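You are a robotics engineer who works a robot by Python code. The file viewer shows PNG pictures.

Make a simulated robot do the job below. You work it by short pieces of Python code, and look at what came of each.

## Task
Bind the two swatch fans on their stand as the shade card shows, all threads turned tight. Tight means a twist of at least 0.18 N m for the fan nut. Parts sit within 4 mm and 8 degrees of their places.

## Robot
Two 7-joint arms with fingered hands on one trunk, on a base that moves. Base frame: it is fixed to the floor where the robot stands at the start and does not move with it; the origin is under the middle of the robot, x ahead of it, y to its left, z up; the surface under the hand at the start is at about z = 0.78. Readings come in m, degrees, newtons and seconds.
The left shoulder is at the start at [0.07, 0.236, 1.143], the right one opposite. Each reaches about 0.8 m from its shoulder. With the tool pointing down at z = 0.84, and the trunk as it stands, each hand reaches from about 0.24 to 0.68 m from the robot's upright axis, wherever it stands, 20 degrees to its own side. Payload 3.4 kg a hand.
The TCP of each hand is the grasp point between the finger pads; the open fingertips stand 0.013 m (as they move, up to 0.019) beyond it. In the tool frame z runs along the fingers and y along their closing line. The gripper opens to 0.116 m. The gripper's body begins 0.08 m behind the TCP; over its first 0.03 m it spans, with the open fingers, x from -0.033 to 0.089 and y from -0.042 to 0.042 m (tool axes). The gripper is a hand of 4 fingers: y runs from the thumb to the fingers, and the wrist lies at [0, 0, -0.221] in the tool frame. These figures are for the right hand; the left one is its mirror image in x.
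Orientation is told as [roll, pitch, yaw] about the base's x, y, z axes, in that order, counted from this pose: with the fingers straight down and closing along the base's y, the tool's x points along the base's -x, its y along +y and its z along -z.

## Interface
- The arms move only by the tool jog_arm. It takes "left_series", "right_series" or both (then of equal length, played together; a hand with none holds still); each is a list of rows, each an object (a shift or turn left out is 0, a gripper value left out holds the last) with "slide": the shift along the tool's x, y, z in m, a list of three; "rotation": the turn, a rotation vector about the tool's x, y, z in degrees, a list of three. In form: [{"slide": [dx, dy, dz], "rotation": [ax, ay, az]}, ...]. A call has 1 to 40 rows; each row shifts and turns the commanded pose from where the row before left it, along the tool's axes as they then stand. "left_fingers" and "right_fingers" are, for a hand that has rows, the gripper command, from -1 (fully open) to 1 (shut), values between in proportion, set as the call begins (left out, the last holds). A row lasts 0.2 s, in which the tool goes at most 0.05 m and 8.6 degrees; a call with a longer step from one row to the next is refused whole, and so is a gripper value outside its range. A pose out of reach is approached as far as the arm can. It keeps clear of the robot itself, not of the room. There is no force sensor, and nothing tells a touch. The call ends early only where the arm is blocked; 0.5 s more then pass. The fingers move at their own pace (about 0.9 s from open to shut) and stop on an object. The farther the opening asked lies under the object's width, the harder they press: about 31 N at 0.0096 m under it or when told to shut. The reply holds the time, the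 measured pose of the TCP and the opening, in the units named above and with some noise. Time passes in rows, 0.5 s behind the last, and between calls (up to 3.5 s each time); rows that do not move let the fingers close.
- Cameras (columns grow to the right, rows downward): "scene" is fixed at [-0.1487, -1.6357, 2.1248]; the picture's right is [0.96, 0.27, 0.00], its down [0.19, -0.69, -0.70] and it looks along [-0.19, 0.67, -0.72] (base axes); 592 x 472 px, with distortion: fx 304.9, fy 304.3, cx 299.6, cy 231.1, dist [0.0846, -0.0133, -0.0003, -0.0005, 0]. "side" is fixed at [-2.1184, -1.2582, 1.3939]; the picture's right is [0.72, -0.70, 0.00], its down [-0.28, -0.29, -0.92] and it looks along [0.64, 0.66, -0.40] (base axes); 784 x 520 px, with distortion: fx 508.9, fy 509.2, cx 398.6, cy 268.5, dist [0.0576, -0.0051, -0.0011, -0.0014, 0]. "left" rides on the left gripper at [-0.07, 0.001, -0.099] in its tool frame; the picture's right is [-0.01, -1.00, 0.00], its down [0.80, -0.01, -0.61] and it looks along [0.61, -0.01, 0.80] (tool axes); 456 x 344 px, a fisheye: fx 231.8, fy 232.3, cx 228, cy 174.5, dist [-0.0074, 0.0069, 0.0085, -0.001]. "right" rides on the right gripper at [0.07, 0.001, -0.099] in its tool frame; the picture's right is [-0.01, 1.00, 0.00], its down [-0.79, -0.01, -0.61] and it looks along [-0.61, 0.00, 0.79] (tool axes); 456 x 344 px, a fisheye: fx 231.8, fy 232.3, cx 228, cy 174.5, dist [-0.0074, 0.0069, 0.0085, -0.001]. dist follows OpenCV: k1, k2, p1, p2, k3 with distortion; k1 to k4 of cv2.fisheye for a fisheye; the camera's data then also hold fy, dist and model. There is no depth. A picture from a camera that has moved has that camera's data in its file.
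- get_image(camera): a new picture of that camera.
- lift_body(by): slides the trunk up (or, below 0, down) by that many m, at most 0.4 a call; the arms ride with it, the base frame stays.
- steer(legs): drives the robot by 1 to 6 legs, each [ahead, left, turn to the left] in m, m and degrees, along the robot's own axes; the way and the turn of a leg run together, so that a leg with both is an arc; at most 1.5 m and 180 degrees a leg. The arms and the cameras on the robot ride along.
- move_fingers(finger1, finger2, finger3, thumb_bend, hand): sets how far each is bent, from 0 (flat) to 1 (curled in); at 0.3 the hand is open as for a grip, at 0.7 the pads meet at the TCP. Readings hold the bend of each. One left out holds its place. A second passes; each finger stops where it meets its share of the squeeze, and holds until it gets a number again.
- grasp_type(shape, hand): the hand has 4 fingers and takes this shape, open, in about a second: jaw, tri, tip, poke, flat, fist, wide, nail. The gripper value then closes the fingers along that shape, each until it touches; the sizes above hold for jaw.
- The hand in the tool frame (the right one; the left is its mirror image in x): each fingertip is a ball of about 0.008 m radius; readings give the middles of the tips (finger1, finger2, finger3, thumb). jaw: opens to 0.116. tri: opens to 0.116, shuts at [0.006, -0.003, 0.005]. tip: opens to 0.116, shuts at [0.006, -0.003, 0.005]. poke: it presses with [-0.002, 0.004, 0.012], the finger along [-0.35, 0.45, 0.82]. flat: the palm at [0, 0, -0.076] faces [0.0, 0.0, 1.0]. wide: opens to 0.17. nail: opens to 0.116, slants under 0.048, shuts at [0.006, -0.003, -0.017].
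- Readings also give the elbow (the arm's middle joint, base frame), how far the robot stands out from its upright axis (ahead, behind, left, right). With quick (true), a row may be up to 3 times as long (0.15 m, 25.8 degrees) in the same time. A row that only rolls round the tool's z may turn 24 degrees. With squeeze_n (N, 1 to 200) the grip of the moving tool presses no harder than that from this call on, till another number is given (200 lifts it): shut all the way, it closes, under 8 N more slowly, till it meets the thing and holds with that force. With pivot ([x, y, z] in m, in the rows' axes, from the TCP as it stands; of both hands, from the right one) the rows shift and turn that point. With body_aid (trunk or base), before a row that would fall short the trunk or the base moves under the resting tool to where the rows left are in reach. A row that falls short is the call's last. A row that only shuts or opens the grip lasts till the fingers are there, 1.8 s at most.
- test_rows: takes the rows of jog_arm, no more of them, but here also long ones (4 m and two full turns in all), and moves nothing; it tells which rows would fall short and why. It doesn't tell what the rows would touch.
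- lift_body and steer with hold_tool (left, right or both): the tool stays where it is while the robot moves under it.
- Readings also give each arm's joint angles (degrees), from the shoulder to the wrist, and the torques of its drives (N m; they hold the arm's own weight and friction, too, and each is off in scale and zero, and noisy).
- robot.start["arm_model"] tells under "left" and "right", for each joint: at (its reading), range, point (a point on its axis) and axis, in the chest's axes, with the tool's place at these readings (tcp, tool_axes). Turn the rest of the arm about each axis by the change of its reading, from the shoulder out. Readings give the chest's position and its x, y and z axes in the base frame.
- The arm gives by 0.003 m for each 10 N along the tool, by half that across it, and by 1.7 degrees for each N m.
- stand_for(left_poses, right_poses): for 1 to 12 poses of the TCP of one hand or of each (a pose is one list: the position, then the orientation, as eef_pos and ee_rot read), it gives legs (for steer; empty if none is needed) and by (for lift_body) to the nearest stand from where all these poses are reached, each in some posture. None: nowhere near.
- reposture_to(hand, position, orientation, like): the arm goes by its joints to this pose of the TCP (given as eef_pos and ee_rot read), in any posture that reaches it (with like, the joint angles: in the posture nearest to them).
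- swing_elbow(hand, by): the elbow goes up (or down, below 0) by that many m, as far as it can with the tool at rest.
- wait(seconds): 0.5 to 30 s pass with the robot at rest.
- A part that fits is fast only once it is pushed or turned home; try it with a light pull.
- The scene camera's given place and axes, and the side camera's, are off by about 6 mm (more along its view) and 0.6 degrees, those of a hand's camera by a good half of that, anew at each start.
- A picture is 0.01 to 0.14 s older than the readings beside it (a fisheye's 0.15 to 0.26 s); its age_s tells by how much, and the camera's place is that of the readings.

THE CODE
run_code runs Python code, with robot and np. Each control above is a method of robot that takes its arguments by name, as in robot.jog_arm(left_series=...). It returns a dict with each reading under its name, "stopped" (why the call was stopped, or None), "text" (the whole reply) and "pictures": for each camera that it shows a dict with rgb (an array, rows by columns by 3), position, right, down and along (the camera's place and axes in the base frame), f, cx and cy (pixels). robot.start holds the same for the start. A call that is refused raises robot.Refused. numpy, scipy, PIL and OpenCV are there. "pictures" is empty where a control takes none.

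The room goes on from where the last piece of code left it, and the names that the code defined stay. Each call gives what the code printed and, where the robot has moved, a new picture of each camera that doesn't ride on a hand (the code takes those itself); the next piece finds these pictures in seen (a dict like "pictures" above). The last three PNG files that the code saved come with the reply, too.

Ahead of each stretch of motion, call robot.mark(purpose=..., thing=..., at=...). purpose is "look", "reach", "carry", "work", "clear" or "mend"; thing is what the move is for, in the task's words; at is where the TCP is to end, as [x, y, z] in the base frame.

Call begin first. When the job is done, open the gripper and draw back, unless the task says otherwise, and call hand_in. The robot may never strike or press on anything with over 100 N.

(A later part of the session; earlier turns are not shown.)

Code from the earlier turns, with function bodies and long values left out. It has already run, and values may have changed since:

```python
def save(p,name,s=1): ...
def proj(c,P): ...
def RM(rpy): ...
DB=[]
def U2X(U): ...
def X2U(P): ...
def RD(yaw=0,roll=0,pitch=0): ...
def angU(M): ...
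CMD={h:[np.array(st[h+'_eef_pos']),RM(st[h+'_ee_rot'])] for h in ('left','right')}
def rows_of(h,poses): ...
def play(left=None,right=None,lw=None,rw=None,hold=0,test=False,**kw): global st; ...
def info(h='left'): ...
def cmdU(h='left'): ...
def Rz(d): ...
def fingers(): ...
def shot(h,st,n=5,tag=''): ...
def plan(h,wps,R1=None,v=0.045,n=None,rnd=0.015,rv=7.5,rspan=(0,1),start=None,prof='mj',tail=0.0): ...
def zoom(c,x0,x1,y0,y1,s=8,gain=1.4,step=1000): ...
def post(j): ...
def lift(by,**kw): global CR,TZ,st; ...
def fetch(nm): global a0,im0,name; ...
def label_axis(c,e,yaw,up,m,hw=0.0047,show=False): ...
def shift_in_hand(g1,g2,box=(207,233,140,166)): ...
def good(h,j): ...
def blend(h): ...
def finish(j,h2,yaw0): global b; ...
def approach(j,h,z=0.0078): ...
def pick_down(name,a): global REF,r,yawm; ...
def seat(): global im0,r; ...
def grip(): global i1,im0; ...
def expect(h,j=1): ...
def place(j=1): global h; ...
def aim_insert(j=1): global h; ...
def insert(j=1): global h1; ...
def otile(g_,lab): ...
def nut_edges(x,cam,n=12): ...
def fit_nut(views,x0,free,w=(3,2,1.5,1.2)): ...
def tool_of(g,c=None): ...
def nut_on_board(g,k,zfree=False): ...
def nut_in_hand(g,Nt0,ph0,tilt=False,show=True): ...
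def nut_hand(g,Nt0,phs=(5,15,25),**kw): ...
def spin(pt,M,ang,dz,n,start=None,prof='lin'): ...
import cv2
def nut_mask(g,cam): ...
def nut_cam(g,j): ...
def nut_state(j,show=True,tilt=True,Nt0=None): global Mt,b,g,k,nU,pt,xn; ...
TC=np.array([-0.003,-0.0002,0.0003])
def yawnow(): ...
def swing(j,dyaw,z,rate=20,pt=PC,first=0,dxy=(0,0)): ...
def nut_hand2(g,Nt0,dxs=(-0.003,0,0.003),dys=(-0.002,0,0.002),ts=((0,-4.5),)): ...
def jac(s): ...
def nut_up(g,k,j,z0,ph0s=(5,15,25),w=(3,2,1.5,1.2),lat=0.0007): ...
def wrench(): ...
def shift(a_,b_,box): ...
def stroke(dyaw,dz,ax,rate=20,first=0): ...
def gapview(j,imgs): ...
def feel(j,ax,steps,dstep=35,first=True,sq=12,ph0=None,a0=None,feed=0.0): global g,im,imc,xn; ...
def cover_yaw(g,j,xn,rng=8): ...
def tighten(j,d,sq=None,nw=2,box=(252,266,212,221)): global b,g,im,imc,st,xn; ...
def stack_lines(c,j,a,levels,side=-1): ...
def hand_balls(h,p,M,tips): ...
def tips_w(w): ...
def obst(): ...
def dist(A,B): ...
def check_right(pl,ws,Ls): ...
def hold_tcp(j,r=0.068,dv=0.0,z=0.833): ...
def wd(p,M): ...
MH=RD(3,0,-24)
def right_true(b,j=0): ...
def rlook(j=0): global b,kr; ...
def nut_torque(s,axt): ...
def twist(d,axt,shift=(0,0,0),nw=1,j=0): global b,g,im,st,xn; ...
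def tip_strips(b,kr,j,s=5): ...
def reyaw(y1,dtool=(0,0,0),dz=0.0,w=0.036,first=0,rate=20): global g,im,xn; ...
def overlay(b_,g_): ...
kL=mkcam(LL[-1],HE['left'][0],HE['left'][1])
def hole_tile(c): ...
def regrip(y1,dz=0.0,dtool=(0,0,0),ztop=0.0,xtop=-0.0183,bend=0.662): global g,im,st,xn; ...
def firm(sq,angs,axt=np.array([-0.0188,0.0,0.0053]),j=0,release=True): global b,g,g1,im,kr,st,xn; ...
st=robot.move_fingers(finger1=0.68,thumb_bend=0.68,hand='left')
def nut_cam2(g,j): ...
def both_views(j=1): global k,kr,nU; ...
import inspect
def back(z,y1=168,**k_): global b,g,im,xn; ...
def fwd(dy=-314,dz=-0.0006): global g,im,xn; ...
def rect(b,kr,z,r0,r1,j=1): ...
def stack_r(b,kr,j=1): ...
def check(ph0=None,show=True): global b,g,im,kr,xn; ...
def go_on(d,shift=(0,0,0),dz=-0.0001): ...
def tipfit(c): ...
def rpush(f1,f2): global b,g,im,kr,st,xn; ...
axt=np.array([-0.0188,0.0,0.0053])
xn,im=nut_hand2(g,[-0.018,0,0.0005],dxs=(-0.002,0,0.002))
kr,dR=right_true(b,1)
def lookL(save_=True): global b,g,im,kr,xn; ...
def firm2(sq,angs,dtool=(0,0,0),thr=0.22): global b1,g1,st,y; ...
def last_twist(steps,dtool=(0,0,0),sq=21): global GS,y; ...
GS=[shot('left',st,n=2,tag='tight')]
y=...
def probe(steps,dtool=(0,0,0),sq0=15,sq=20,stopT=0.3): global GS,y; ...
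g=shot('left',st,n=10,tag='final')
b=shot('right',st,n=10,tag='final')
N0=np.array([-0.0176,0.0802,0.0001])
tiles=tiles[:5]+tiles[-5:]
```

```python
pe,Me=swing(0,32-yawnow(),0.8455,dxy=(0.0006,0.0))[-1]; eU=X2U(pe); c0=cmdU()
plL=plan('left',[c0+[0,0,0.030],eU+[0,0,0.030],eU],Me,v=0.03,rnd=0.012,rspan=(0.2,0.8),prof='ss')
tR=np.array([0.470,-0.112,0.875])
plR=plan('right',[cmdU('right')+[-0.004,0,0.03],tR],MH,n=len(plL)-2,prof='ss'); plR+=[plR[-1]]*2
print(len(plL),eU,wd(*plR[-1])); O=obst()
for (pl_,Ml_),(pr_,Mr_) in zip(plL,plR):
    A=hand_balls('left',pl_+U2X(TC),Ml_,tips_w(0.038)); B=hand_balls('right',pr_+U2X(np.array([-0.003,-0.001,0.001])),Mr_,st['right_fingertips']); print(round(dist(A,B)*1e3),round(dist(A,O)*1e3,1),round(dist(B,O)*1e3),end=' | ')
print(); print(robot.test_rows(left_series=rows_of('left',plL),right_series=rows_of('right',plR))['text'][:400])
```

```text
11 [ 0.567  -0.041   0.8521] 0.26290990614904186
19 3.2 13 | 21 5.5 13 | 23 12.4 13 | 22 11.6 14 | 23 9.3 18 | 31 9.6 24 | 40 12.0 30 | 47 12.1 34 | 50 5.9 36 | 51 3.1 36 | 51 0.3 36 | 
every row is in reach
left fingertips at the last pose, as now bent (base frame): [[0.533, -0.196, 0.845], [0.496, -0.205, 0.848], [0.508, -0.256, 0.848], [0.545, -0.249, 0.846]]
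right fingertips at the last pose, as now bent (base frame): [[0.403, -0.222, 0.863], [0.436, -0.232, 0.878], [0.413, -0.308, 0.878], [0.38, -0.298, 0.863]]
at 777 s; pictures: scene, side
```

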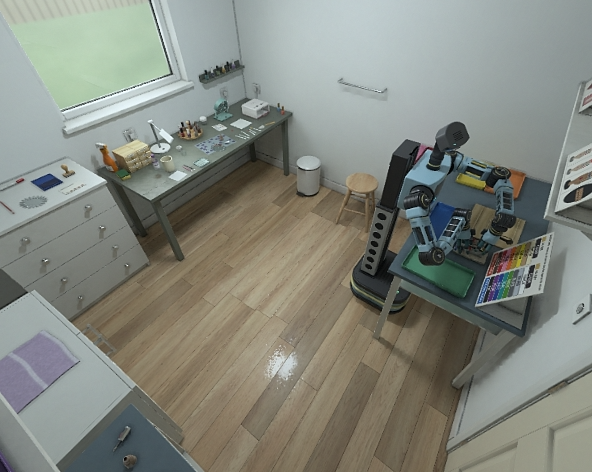

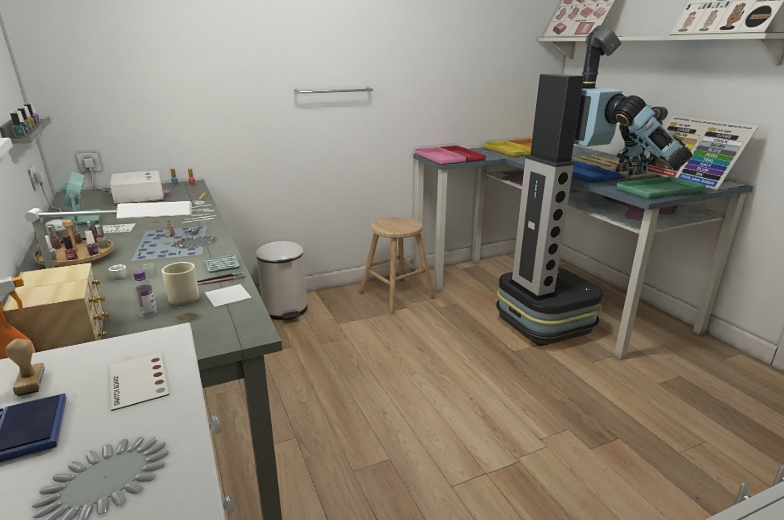

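```python
robot.mark(purpose='mend',thing='fan nut',at=list(map(float,plL[-1][0])))
play(plL,plR); info(); info('right')
def other_phase(c,j):
    Nt=c['R'].T@(U2X(post(j)+[0.0034,0.0002,-0.0008])-c['tcp']); q=proj(kL,Nt[None])[0]
    try:
        o=max((nut_in_hand2(c,Nt,ph,np.array([0,-4.5])) for ph in (5,15,25)),key=lambda r:r[2]); print('nut',j,'px',q.round(0),(o[0][:3]*1e3).round(1),o[0][4:].round(1),'wph %.1f fit %.2f sc %.0f'%((o[0][3]+angU(c['R'])[2])%30,o[1],o[2]))
    except Exception as e: print('nut',j,'not seen',q)
def lookL():
    global g,b,xn,im,kr
    g=shot('left',st,n=6,tag='tight'); xn,im=nut_hand2(g,[-0.018,0,0.0005],dxs=(-0.002,0,0.002)); print('world phase %.1f'%((xn[3]+angU(RM(st['left_ee_rot']))[2])%30),tipfit(g)[0].round(2),nut_torque(st,axt).round(2))
    other_phase(g,1)
    b=shot('right',st,n=6,tag='hold'); kr,dR=right_true(b,1); print('COOL',stack_r(b,kr))
    save(np.vstack([tip_strips(b,kr,0),tip_strips(b,kr,1)]),'b.png',1.1)
    save(np.hstack([zoom(g,140,400,50,290,2,1.3),zoom(b,170,380,70,310,2,2.0)[::-1,::-1]]),'a.png',1.3)
lookL()
```

```text
t 779.3 left U [ 0.5675 -0.0405  0.8525] ang [-0.1  4.8 31.9] err mm [0.5 0.5 0.4] w 0.0385 bend [0.57, 0.57, 0.57, 0.57]
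t 779.3 right U [ 0.4704 -0.1107  0.8752] ang [ -0.  -23.8   2.9] err mm [0.4 1.3 0.2] w 0.0644 bend [0.49, 0.49, 0.47, 0.48]
nut in tool [-16.5  -0.6   2.4] phase 19.3 tilt [-3.2 -6.7] fit 0.13 sc 61
world phase 21.2 [216.56 136.41   7.38   0.19  -0.57   4.3    0.84   0.81] [ 0.46  0.57  0.52 -0.1 ]
nut 1 px [325. 196.] [ 13.6 -55.9  -7.9] [ -2.1 -27.8] wph 21.7 fit 0.18 sc 11
Traceback (most recent call last):
  File "code333", line 12, in lookL
    b=shot('right',st,n=6,tag='hold'); kr,dR=right_true(b,1); print('COOL',stack_r(b,kr))
                                             ~~~~~~~~~~^^^^^
  File "code231", line 2, in right_true
    kr,xk,med,pts=fit_cam(b,pert(calcam(b),np.r_[U2X(np.array([-0.004,0.001,0])),0,0,0]),SD,posts=(),lines=(),z0=(0.004,0.004),held=False,sp=0.003,sr=0.005)
                  ~~~~~~~^^^^^^^^^^^^^^^^^^^^^^^^^^^^^^^^^^^^^^^^^^^^^^^^^^^^^^^^^^^^^^^^^^^^^^^^^^^^^^^^^^^^^^^^^^^^^^^^^^^^^^^^^^^^^^^^^^^^^^^^^^^^^^^^^^^
  File "code26", line 16, in fit_cam
    q,n,g=edge_search(pert(cam,x),E,w=[4,3,2,1.5][it]); g&=vis(cam,q,m)
          ~~~~~~~~~~~^^^^^^^^^^^^^^^^^^^^^^^^^^^^^^^^^
  File "code23", line 12, in edge_search
    p,n,t=pe(c,E); s=np.arange(-w-1,w+1.01,0.2)
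          ~~^^^^^
TypeError: 'numpy.ndarray' object is not callable
at 779 s; pictures: scene, side
```

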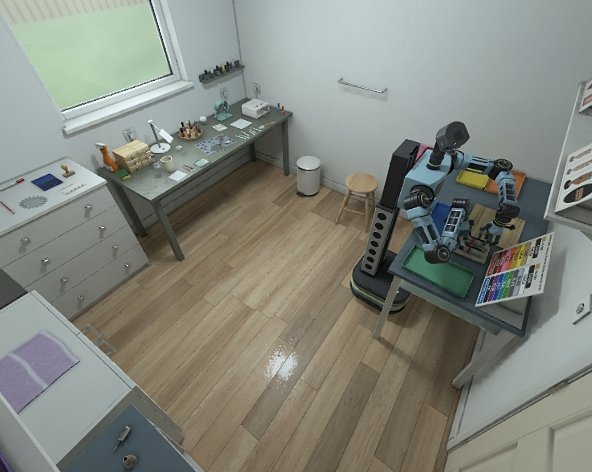

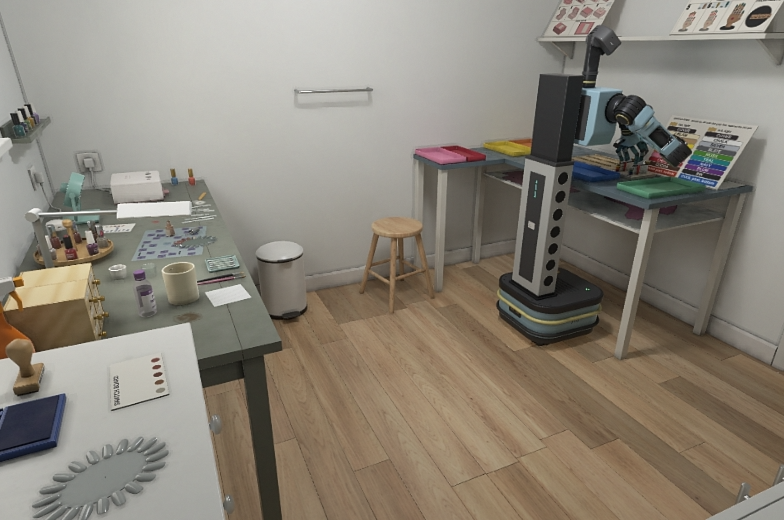

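```python
import linecache
src=''.join(linecache.getlines('code23')); i0=src.find('def pe('); i1=src.find('\ndef ',i0+5); print(src[i0:i1])
exec(src[i0:i1],globals())
lookL()
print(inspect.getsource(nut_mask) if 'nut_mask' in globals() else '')
```

```text
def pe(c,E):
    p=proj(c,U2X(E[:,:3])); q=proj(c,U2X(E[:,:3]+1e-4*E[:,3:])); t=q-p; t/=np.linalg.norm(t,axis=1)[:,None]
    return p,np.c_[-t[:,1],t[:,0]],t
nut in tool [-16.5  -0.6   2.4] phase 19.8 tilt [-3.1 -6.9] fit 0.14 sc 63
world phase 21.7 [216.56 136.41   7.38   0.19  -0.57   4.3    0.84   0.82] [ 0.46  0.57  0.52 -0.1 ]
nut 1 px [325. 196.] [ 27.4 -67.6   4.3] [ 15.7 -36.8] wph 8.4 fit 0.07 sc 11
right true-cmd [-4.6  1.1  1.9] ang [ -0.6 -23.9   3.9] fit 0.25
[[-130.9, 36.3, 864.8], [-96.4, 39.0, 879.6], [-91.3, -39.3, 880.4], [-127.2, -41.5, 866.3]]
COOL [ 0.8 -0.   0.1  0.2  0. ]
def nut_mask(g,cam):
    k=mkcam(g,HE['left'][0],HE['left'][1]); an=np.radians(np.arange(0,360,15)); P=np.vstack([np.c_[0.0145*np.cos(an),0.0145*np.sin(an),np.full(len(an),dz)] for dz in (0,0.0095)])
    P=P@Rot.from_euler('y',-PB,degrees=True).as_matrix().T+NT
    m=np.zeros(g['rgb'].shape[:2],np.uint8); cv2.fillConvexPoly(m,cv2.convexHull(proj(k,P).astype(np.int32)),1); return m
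at 779 s; pictures: b.png, a.png
```

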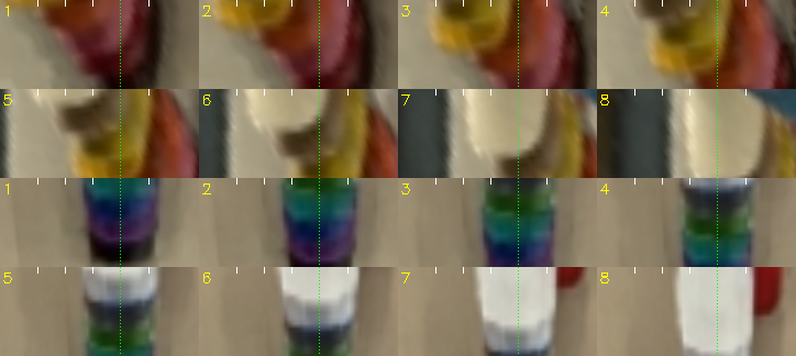

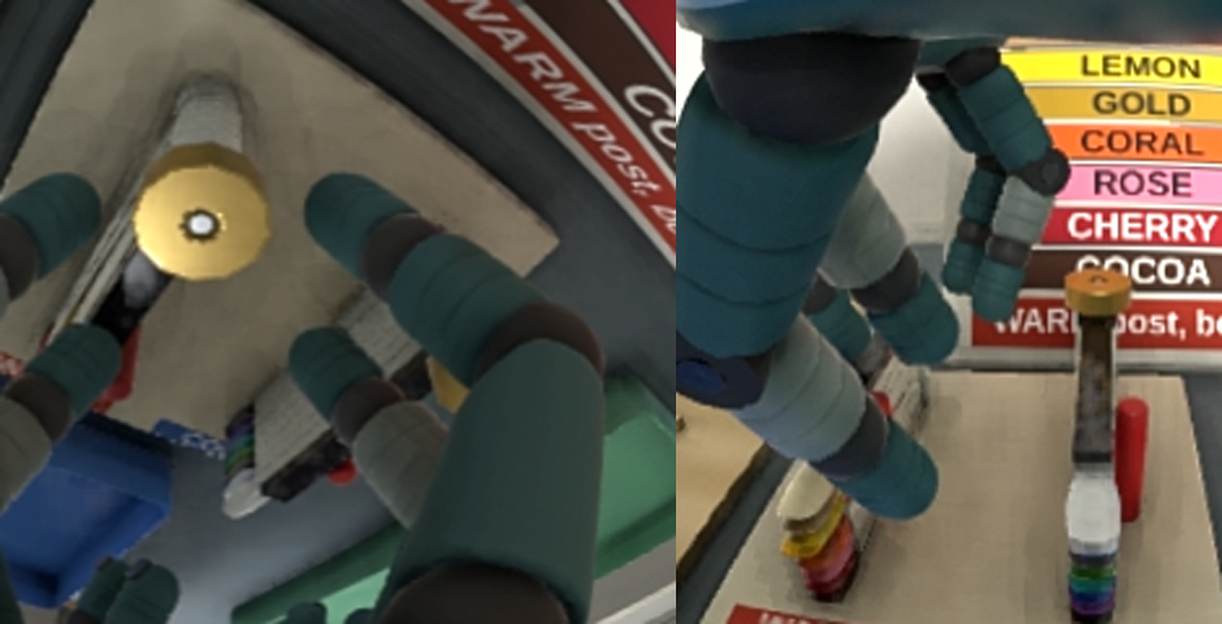

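```python
def probe(steps,dtool=(0,0,0),sq0=15,sq=20,stopT=0.28,isq=0,purpose='mend'):
    global GS,y
    p,M=CMD['left']; p=p+M@np.array(dtool,float); o=p+M@axt
    robot.mark(purpose=purpose,thing='fan nut',at=list(map(float,o-(Rz(-steps[-1][-1])@M)@axt)))
    play([(p,M)],lw=0.012,squeeze_n=sq0); y=nut_torque(st,axt); print(st['t'],'closed',y.round(2),fingers()[::3],'err',((X2U(st['left_eef_pos'])-cmdU())*1e3).round(1))
    GS=[shot('left',st,n=1,tag='tight')]
    for i,angs in enumerate(steps):
        if np.linalg.norm(y[:3])>8 or st['stopped']: break
        play([(o-(Rz(-a_)@M)@axt,Rz(-a_)@M) for a_ in angs],quick=True,**(dict(squeeze_n=sq) if i==isq and sq!=sq0 else {}))
        y=nut_torque(st,axt); print(st['t'],'yaw %.1f cmd %.1f'%(angU(RM(st['left_ee_rot']))[2],yawnow()),y.round(2),'j7',st['left_joint torques'][6],fingers()[::3],'err',((X2U(st['left_eef_pos'])-cmdU())*1e3).round(1))
        GS.append(shot('left',st,n=1,tag='tight'))
        if y[3]>stopT: break
    p,M=CMD['left']; play(([(p+[0,0,0.010],M)]*4+[(p+[0,0,0.005],M)] if y[2]>8 else [])+[(p,M)],lw=0.038); info(); print('released',nut_torque(st,axt).round(2),st['left_joint torques'][6])
    for c in GS:
        x1,_=nut_hand2(c,[-0.018,0,0.0005],dxs=(-0.003,0,0.003)); print('  wph %.1f'%((x1[3]+angU(c['R'])[2])%30))
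    lookL()
probe([(9,24),(34,),(42,),(50,),(57,)],dtool=(-0.0001,-0.0002,0.0007),sq0=14,sq=20,isq=1)
```

```text
780.4 closed [ 2.02 -0.7  -1.68 -0.17] [[17.4, 3.8], [-18.8, 4.1]] err [-0.9  1.9 -0. ]
782.0 yaw 8.2 cmd 8.0 [ 0.02 -0.35  1.16  0.1 ] j7 -0.1 [[17.4, 3.8], [-17.3, 3.6]] err [-2.1  0.6 -1.1]
782.8 yaw -1.3 cmd -2.0 [0.64 0.65 0.93 0.46] j7 -0.47 [[17.4, 3.8], [-17.4, 4.3]] err [ 0.2 -0.1 -1.7]
t 784.2 left U [ 0.5643 -0.0311  0.8492] ang [-0.1  5.1 -1.8] err mm [-0.1 -0.3 -2.2] w 0.037 bend [0.57, 0.58, 0.57, 0.57]
released [ 1.   -0.05 -1.6  -0.07] 0.07
nut in tool [-16.7  -1.2  -0.1] phase 20.7 tilt [-3.1 -7.2] fit 0.17 sc 46
  wph 22.5
nut in tool [-14.8  -0.1   4.7] phase 14.8 tilt [-0.6 -1.2] fit 0.12 sc 37
  wph 23.0
nut in tool [-16.6   0.2   0.1] phase 26.2 tilt [ 5.1 -4. ] fit 0.20 sc 43
  wph 24.9
nut in tool [-17.    0.5  -1.4] phase 26.2 tilt [ 2.4 -5.9] fit 0.18 sc 53
world phase 24.4 [215.8  139.18   7.6   -0.27  -0.49   4.25   0.84   0.76] [ 1.   -0.05 -1.6  -0.07]
nut 1 px [369. 141.] [-21.  -79.4  -3.6] [ 0.  -4.8] wph 11.8 fit 0.09 sc 60
right true-cmd [-4.6  1.1  1.9] ang [ -0.5 -23.9   3.8] fit 0.22
[[-131.0, 36.4, 864.8], [-96.5, 39.0, 879.6], [-91.3, -39.2, 880.3], [-127.3, -41.4, 866.3]]
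COOL [ 0.7  0.   0.2  0.2 -0.1]
at 784 s; pictures: scene, side, b.png, a.png
```

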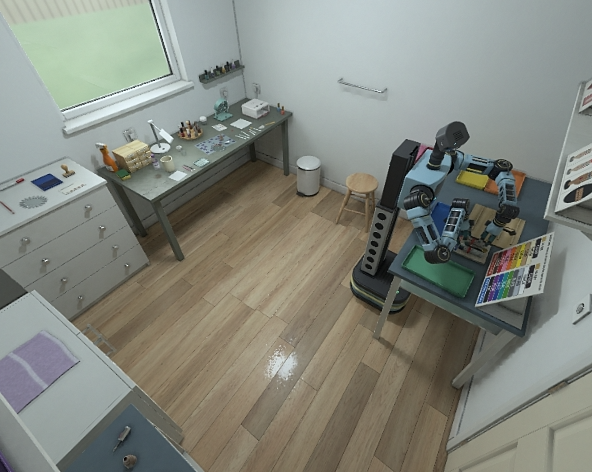

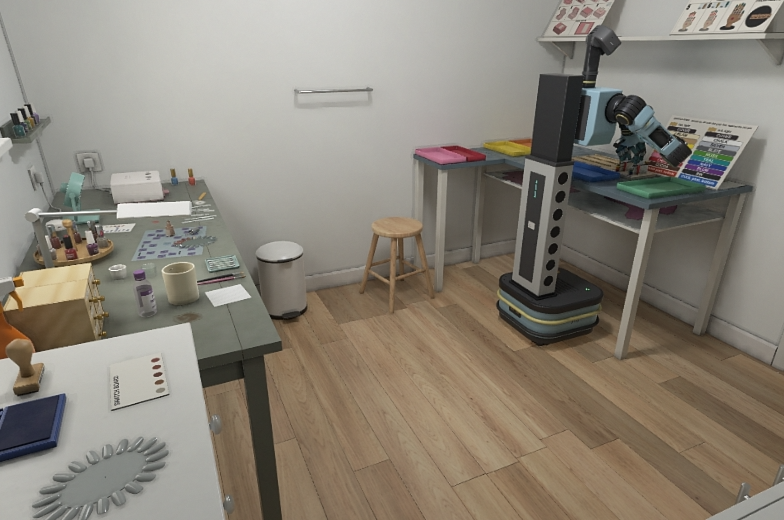

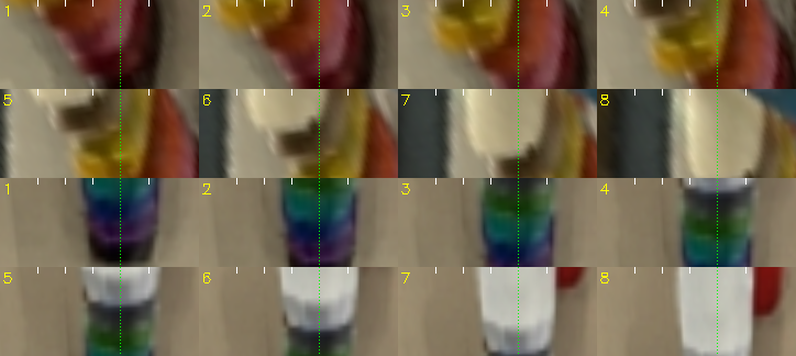

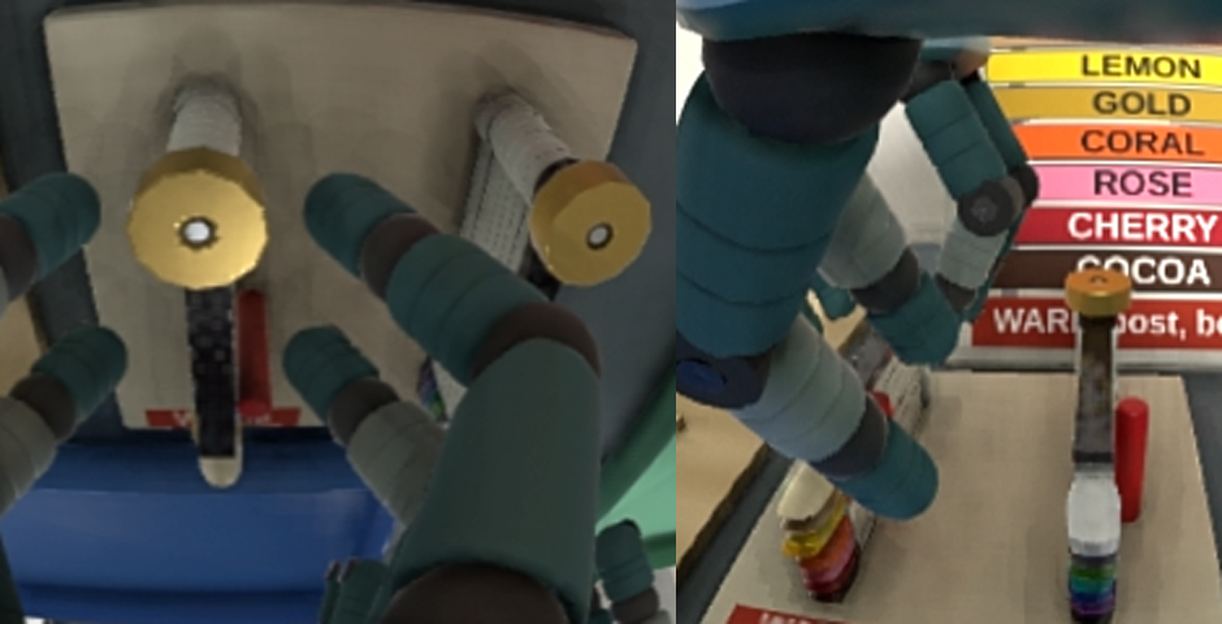

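```python
cL=cmdU(); cR_=cmdU('right')
plL=plan('left',[cL+[0,0,0.06],np.array([0.50,0.03,0.975])],RD(0,0,0) if False else CMD['left'][1],v=0.035,rnd=0.025,prof='ss')
for tR in ([0.455,-0.20,0.945],[0.46,-0.18,0.92],[0.47,-0.15,0.91]):
    plR=plan('right',[np.array(tR)],MH,n=len(plL),prof='ss')
    r=robot.test_rows(left_series=rows_of('left',plL),right_series=rows_of('right',plR)); print(tR,round(wd(*plR[-1]),3),r['text'][:160].split('\n')[0])
    if r['text'].startswith('every row'): break
print([round(dist(hand_balls('left',a_+U2X(TC),A_,tips_w(0.07)),hand_balls('right',b_,B_,tips_w(0.07)))*1e3) for (a_,A_),(b_,B_) in zip(plL,plR)])
if r['text'].startswith('every row'):
    robot.mark(purpose='clear',thing='swatch fans',at=list(map(float,plL[-1][0])))
    play(plL,plR,lw=0.07,rw=0.07); info(); info('right')
    g=shot('left',st,n=10,tag='final'); b=shot('right',st,n=10,tag='final')
    save(np.hstack([np.clip(g['rgb']*1.3,0,255).astype(np.uint8),np.clip(b['rgb']*1.7,0,255).astype(np.uint8)[::-1,::-1]]),'a.png',1.6)
```

```text
[0.455, -0.2, 0.945] 0.19 right hand would fall short: row 3, 4, 5, 6, 7 (row 3: joint 4, 6, 7 at its end (1 is at the shoulder); short by 0.009 m and 0.0 degrees; the last pose is in re
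[0.46, -0.18, 0.92] 0.205 right hand would fall short: row 4, 5, 6, 7 (row 4: joint 4, 6, 7 at its end (1 is at the shoulder); short by 0.008 m and 0.0 degrees; the last pose is in reach
[0.47, -0.15, 0.91] 0.232 right hand would fall short: row 7 (row 7: joint 4, 6, 7 at its end (1 is at the shoulder); short by 0.007 m and 0.0 degrees; the last pose is in reach with the
[35, 34, 34, 32, 34, 46, 59, 65]
at 784 s; pictures: scene, side
```

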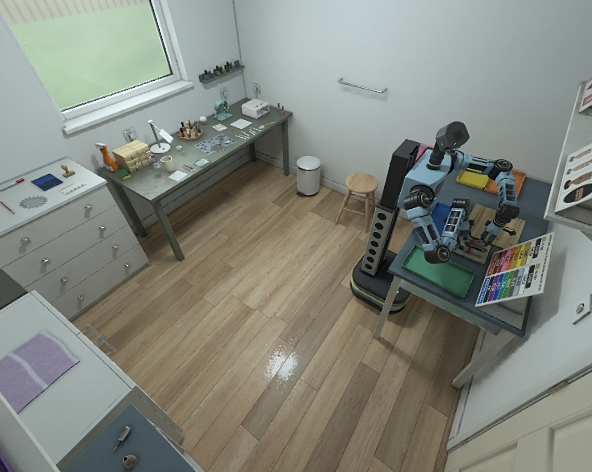

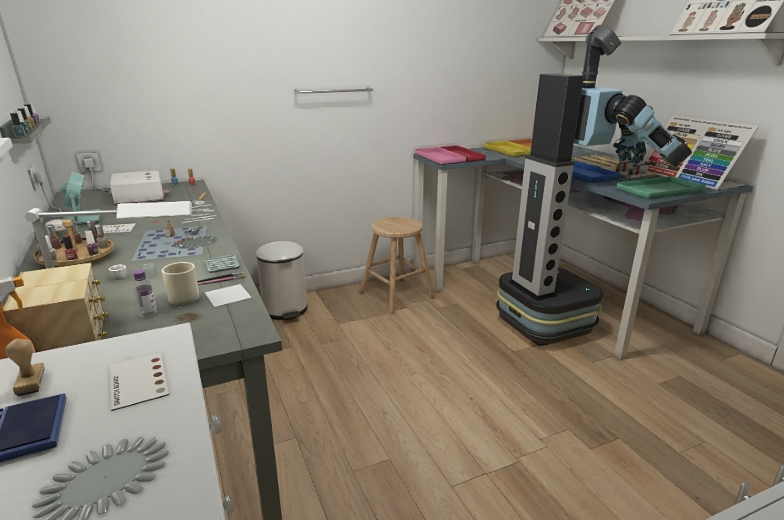

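```python
plL=plan('left',[cL+[0,0,0.05],np.array([0.535,0.02,0.915])],CMD['left'][1],v=0.03,rnd=0.02,prof='ss')
print([round(dist(hand_balls('left',a_+U2X(TC),A_,tips_w(0.07)),hand_balls('right',*CMD['right'],st['right_fingertips']))*1e3) for (a_,A_) in plL],st['left_elbow'] if 'left_elbow' in st else '')
robot.mark(purpose='clear',thing='swatch fans',at=list(map(float,plL[-1][0]+[0,0,0.10])))
play(plL,lw=0.07); info()
g0=shot('left',st,n=10,tag='final')
if not st['stopped']:
    lift(0.10); info(); info('right')
g=shot('left',st,n=10,tag='final'); b=shot('right',st,n=10,tag='final')
other_phase(g0,0); other_phase(g0,1)
save(np.hstack([np.clip(g0['rgb']*1.3,0,255).astype(np.uint8),np.clip(b['rgb']*1.7,0,255).astype(np.uint8)[::-1,::-1]]),'a.png',1.6)
save(np.clip(g['rgb']*1.3,0,255).astype(np.uint8),'b.png',1.8)
```

```text
[34, 34, 34, 31, 31, 32] [0.5208, 0.0768, 1.1143]
t 785.9 left U [0.5354 0.0213 0.9141] ang [-0.1  4.9 -2. ] err mm [ 0.4  1.3 -0.9] w 0.0705 bend [0.46, 0.46, 0.46, 0.45]
t 787.6 left U [0.534  0.0218 1.013 ] ang [ 0.   5.  -1.9] err mm [-1.   1.8 -2. ] w 0.0705 bend [0.46, 0.46, 0.46, 0.45]
t 787.6 right U [ 0.4692 -0.1111  0.9737] ang [ -0.  -23.8   2.9] err mm [-0.8  0.9 -1.3] w 0.0644 bend [0.49, 0.49, 0.47, 0.48]
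nut 0 px [297.  49.] [-52.9 -47.   55.3] [18.7  2.3] wph 21.6 fit 0.20 sc 61
nut 1 px [393.  64.] [ -54.8 -128.8   58.2] [ 0.4 -5.6] wph 10.9 fit 0.13 sc 69
at 788 s; pictures: scene, side, a.png, b.png
```

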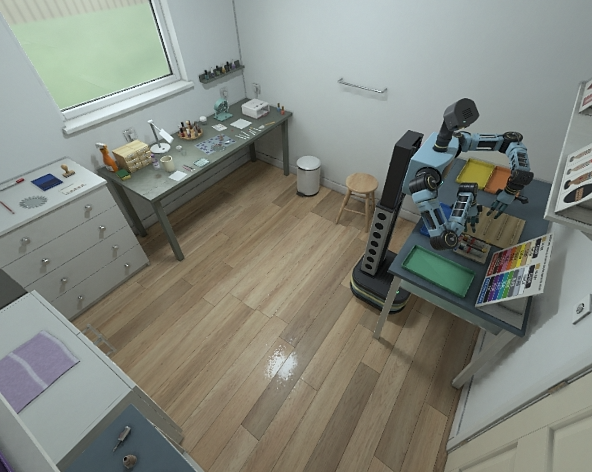

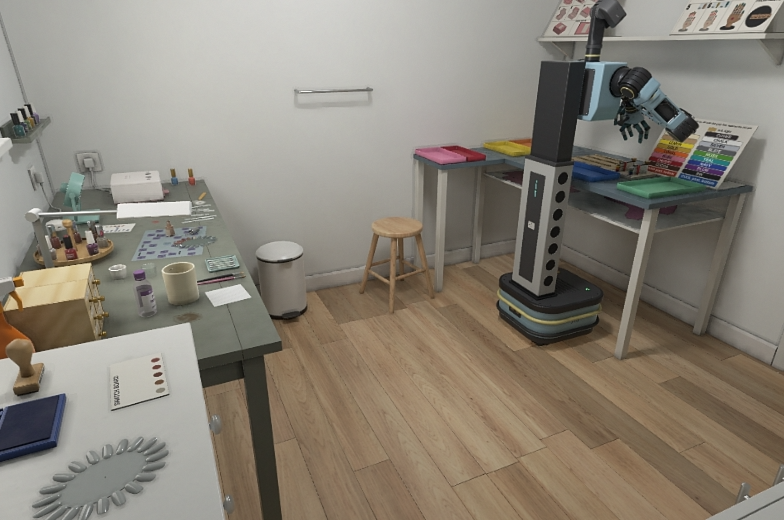

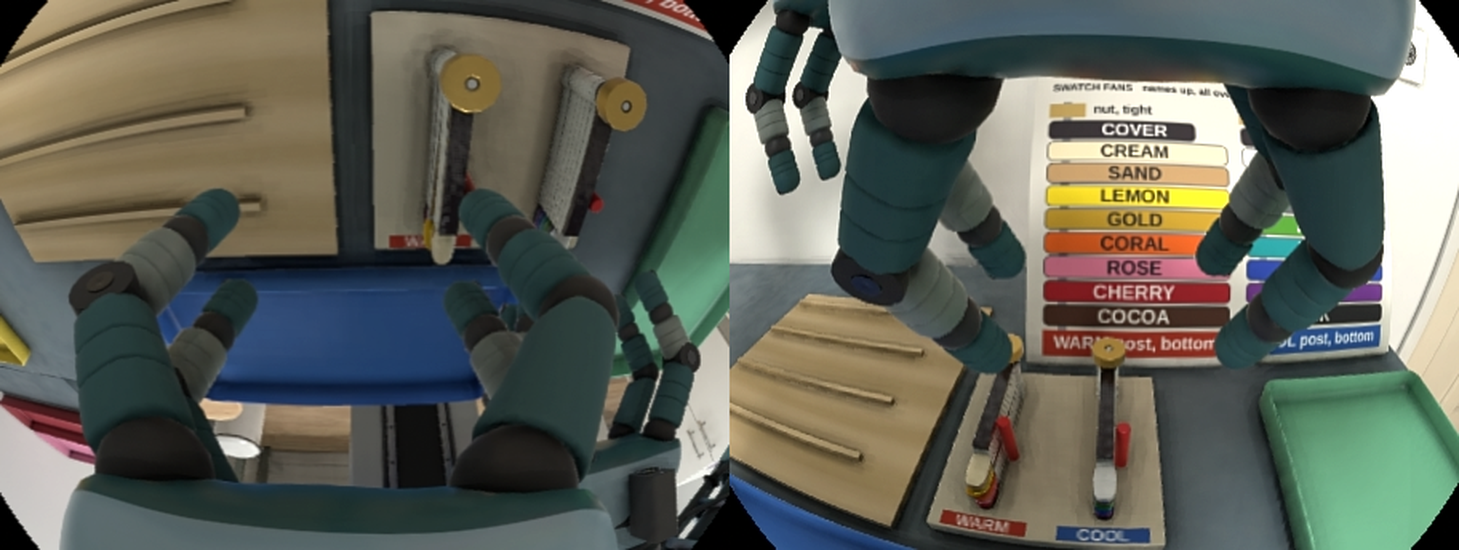

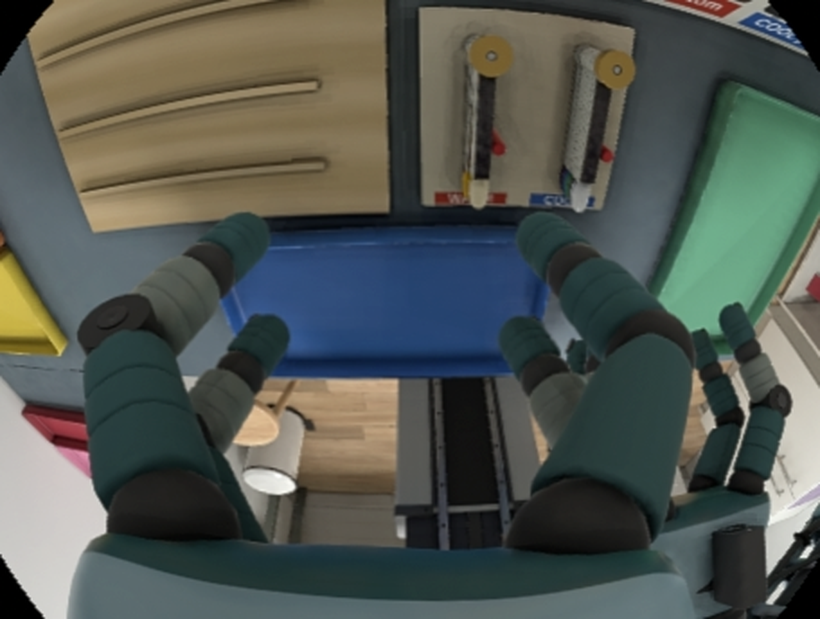

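```python
kr,_=right_true(b,1)
save(np.vstack([tip_strips(b,kr,0),tip_strips(b,kr,1)]),'b.png',1.1)
save(np.hstack([zoom(g0,250,410,20,180,4,1.4),zoom(b,190,330,5,165,4,1.9)[::-1,::-1]]),'a.png')
```

```text
right true-cmd [-1.  -0.2 -0.4] ang [  0.1 -23.4   3.7] fit 0.15
[[-127.6, 35.1, 963.0], [-93.0, 37.7, 977.5], [-87.7, -40.5, 977.4], [-123.7, -42.7, 963.6]]
at 788 s; pictures: b.png, a.png
```

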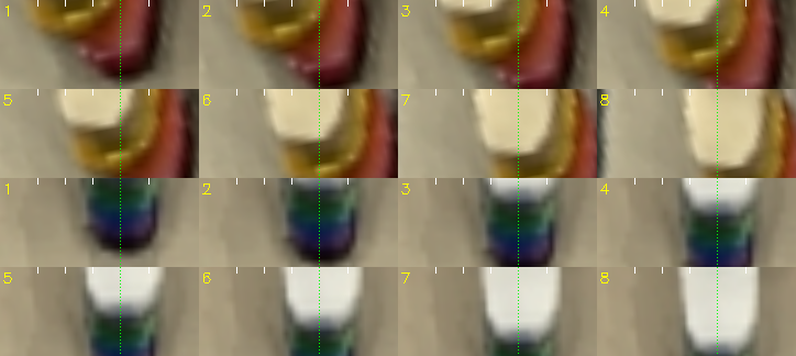

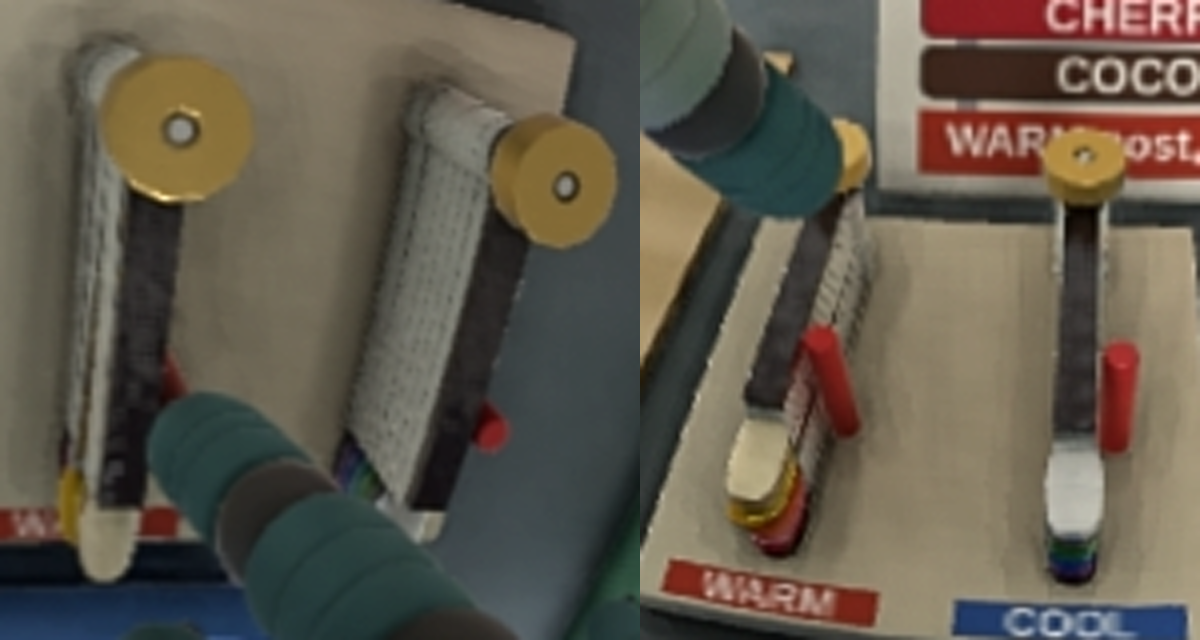

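Request:
hand_in()

```text
Handed in.
```

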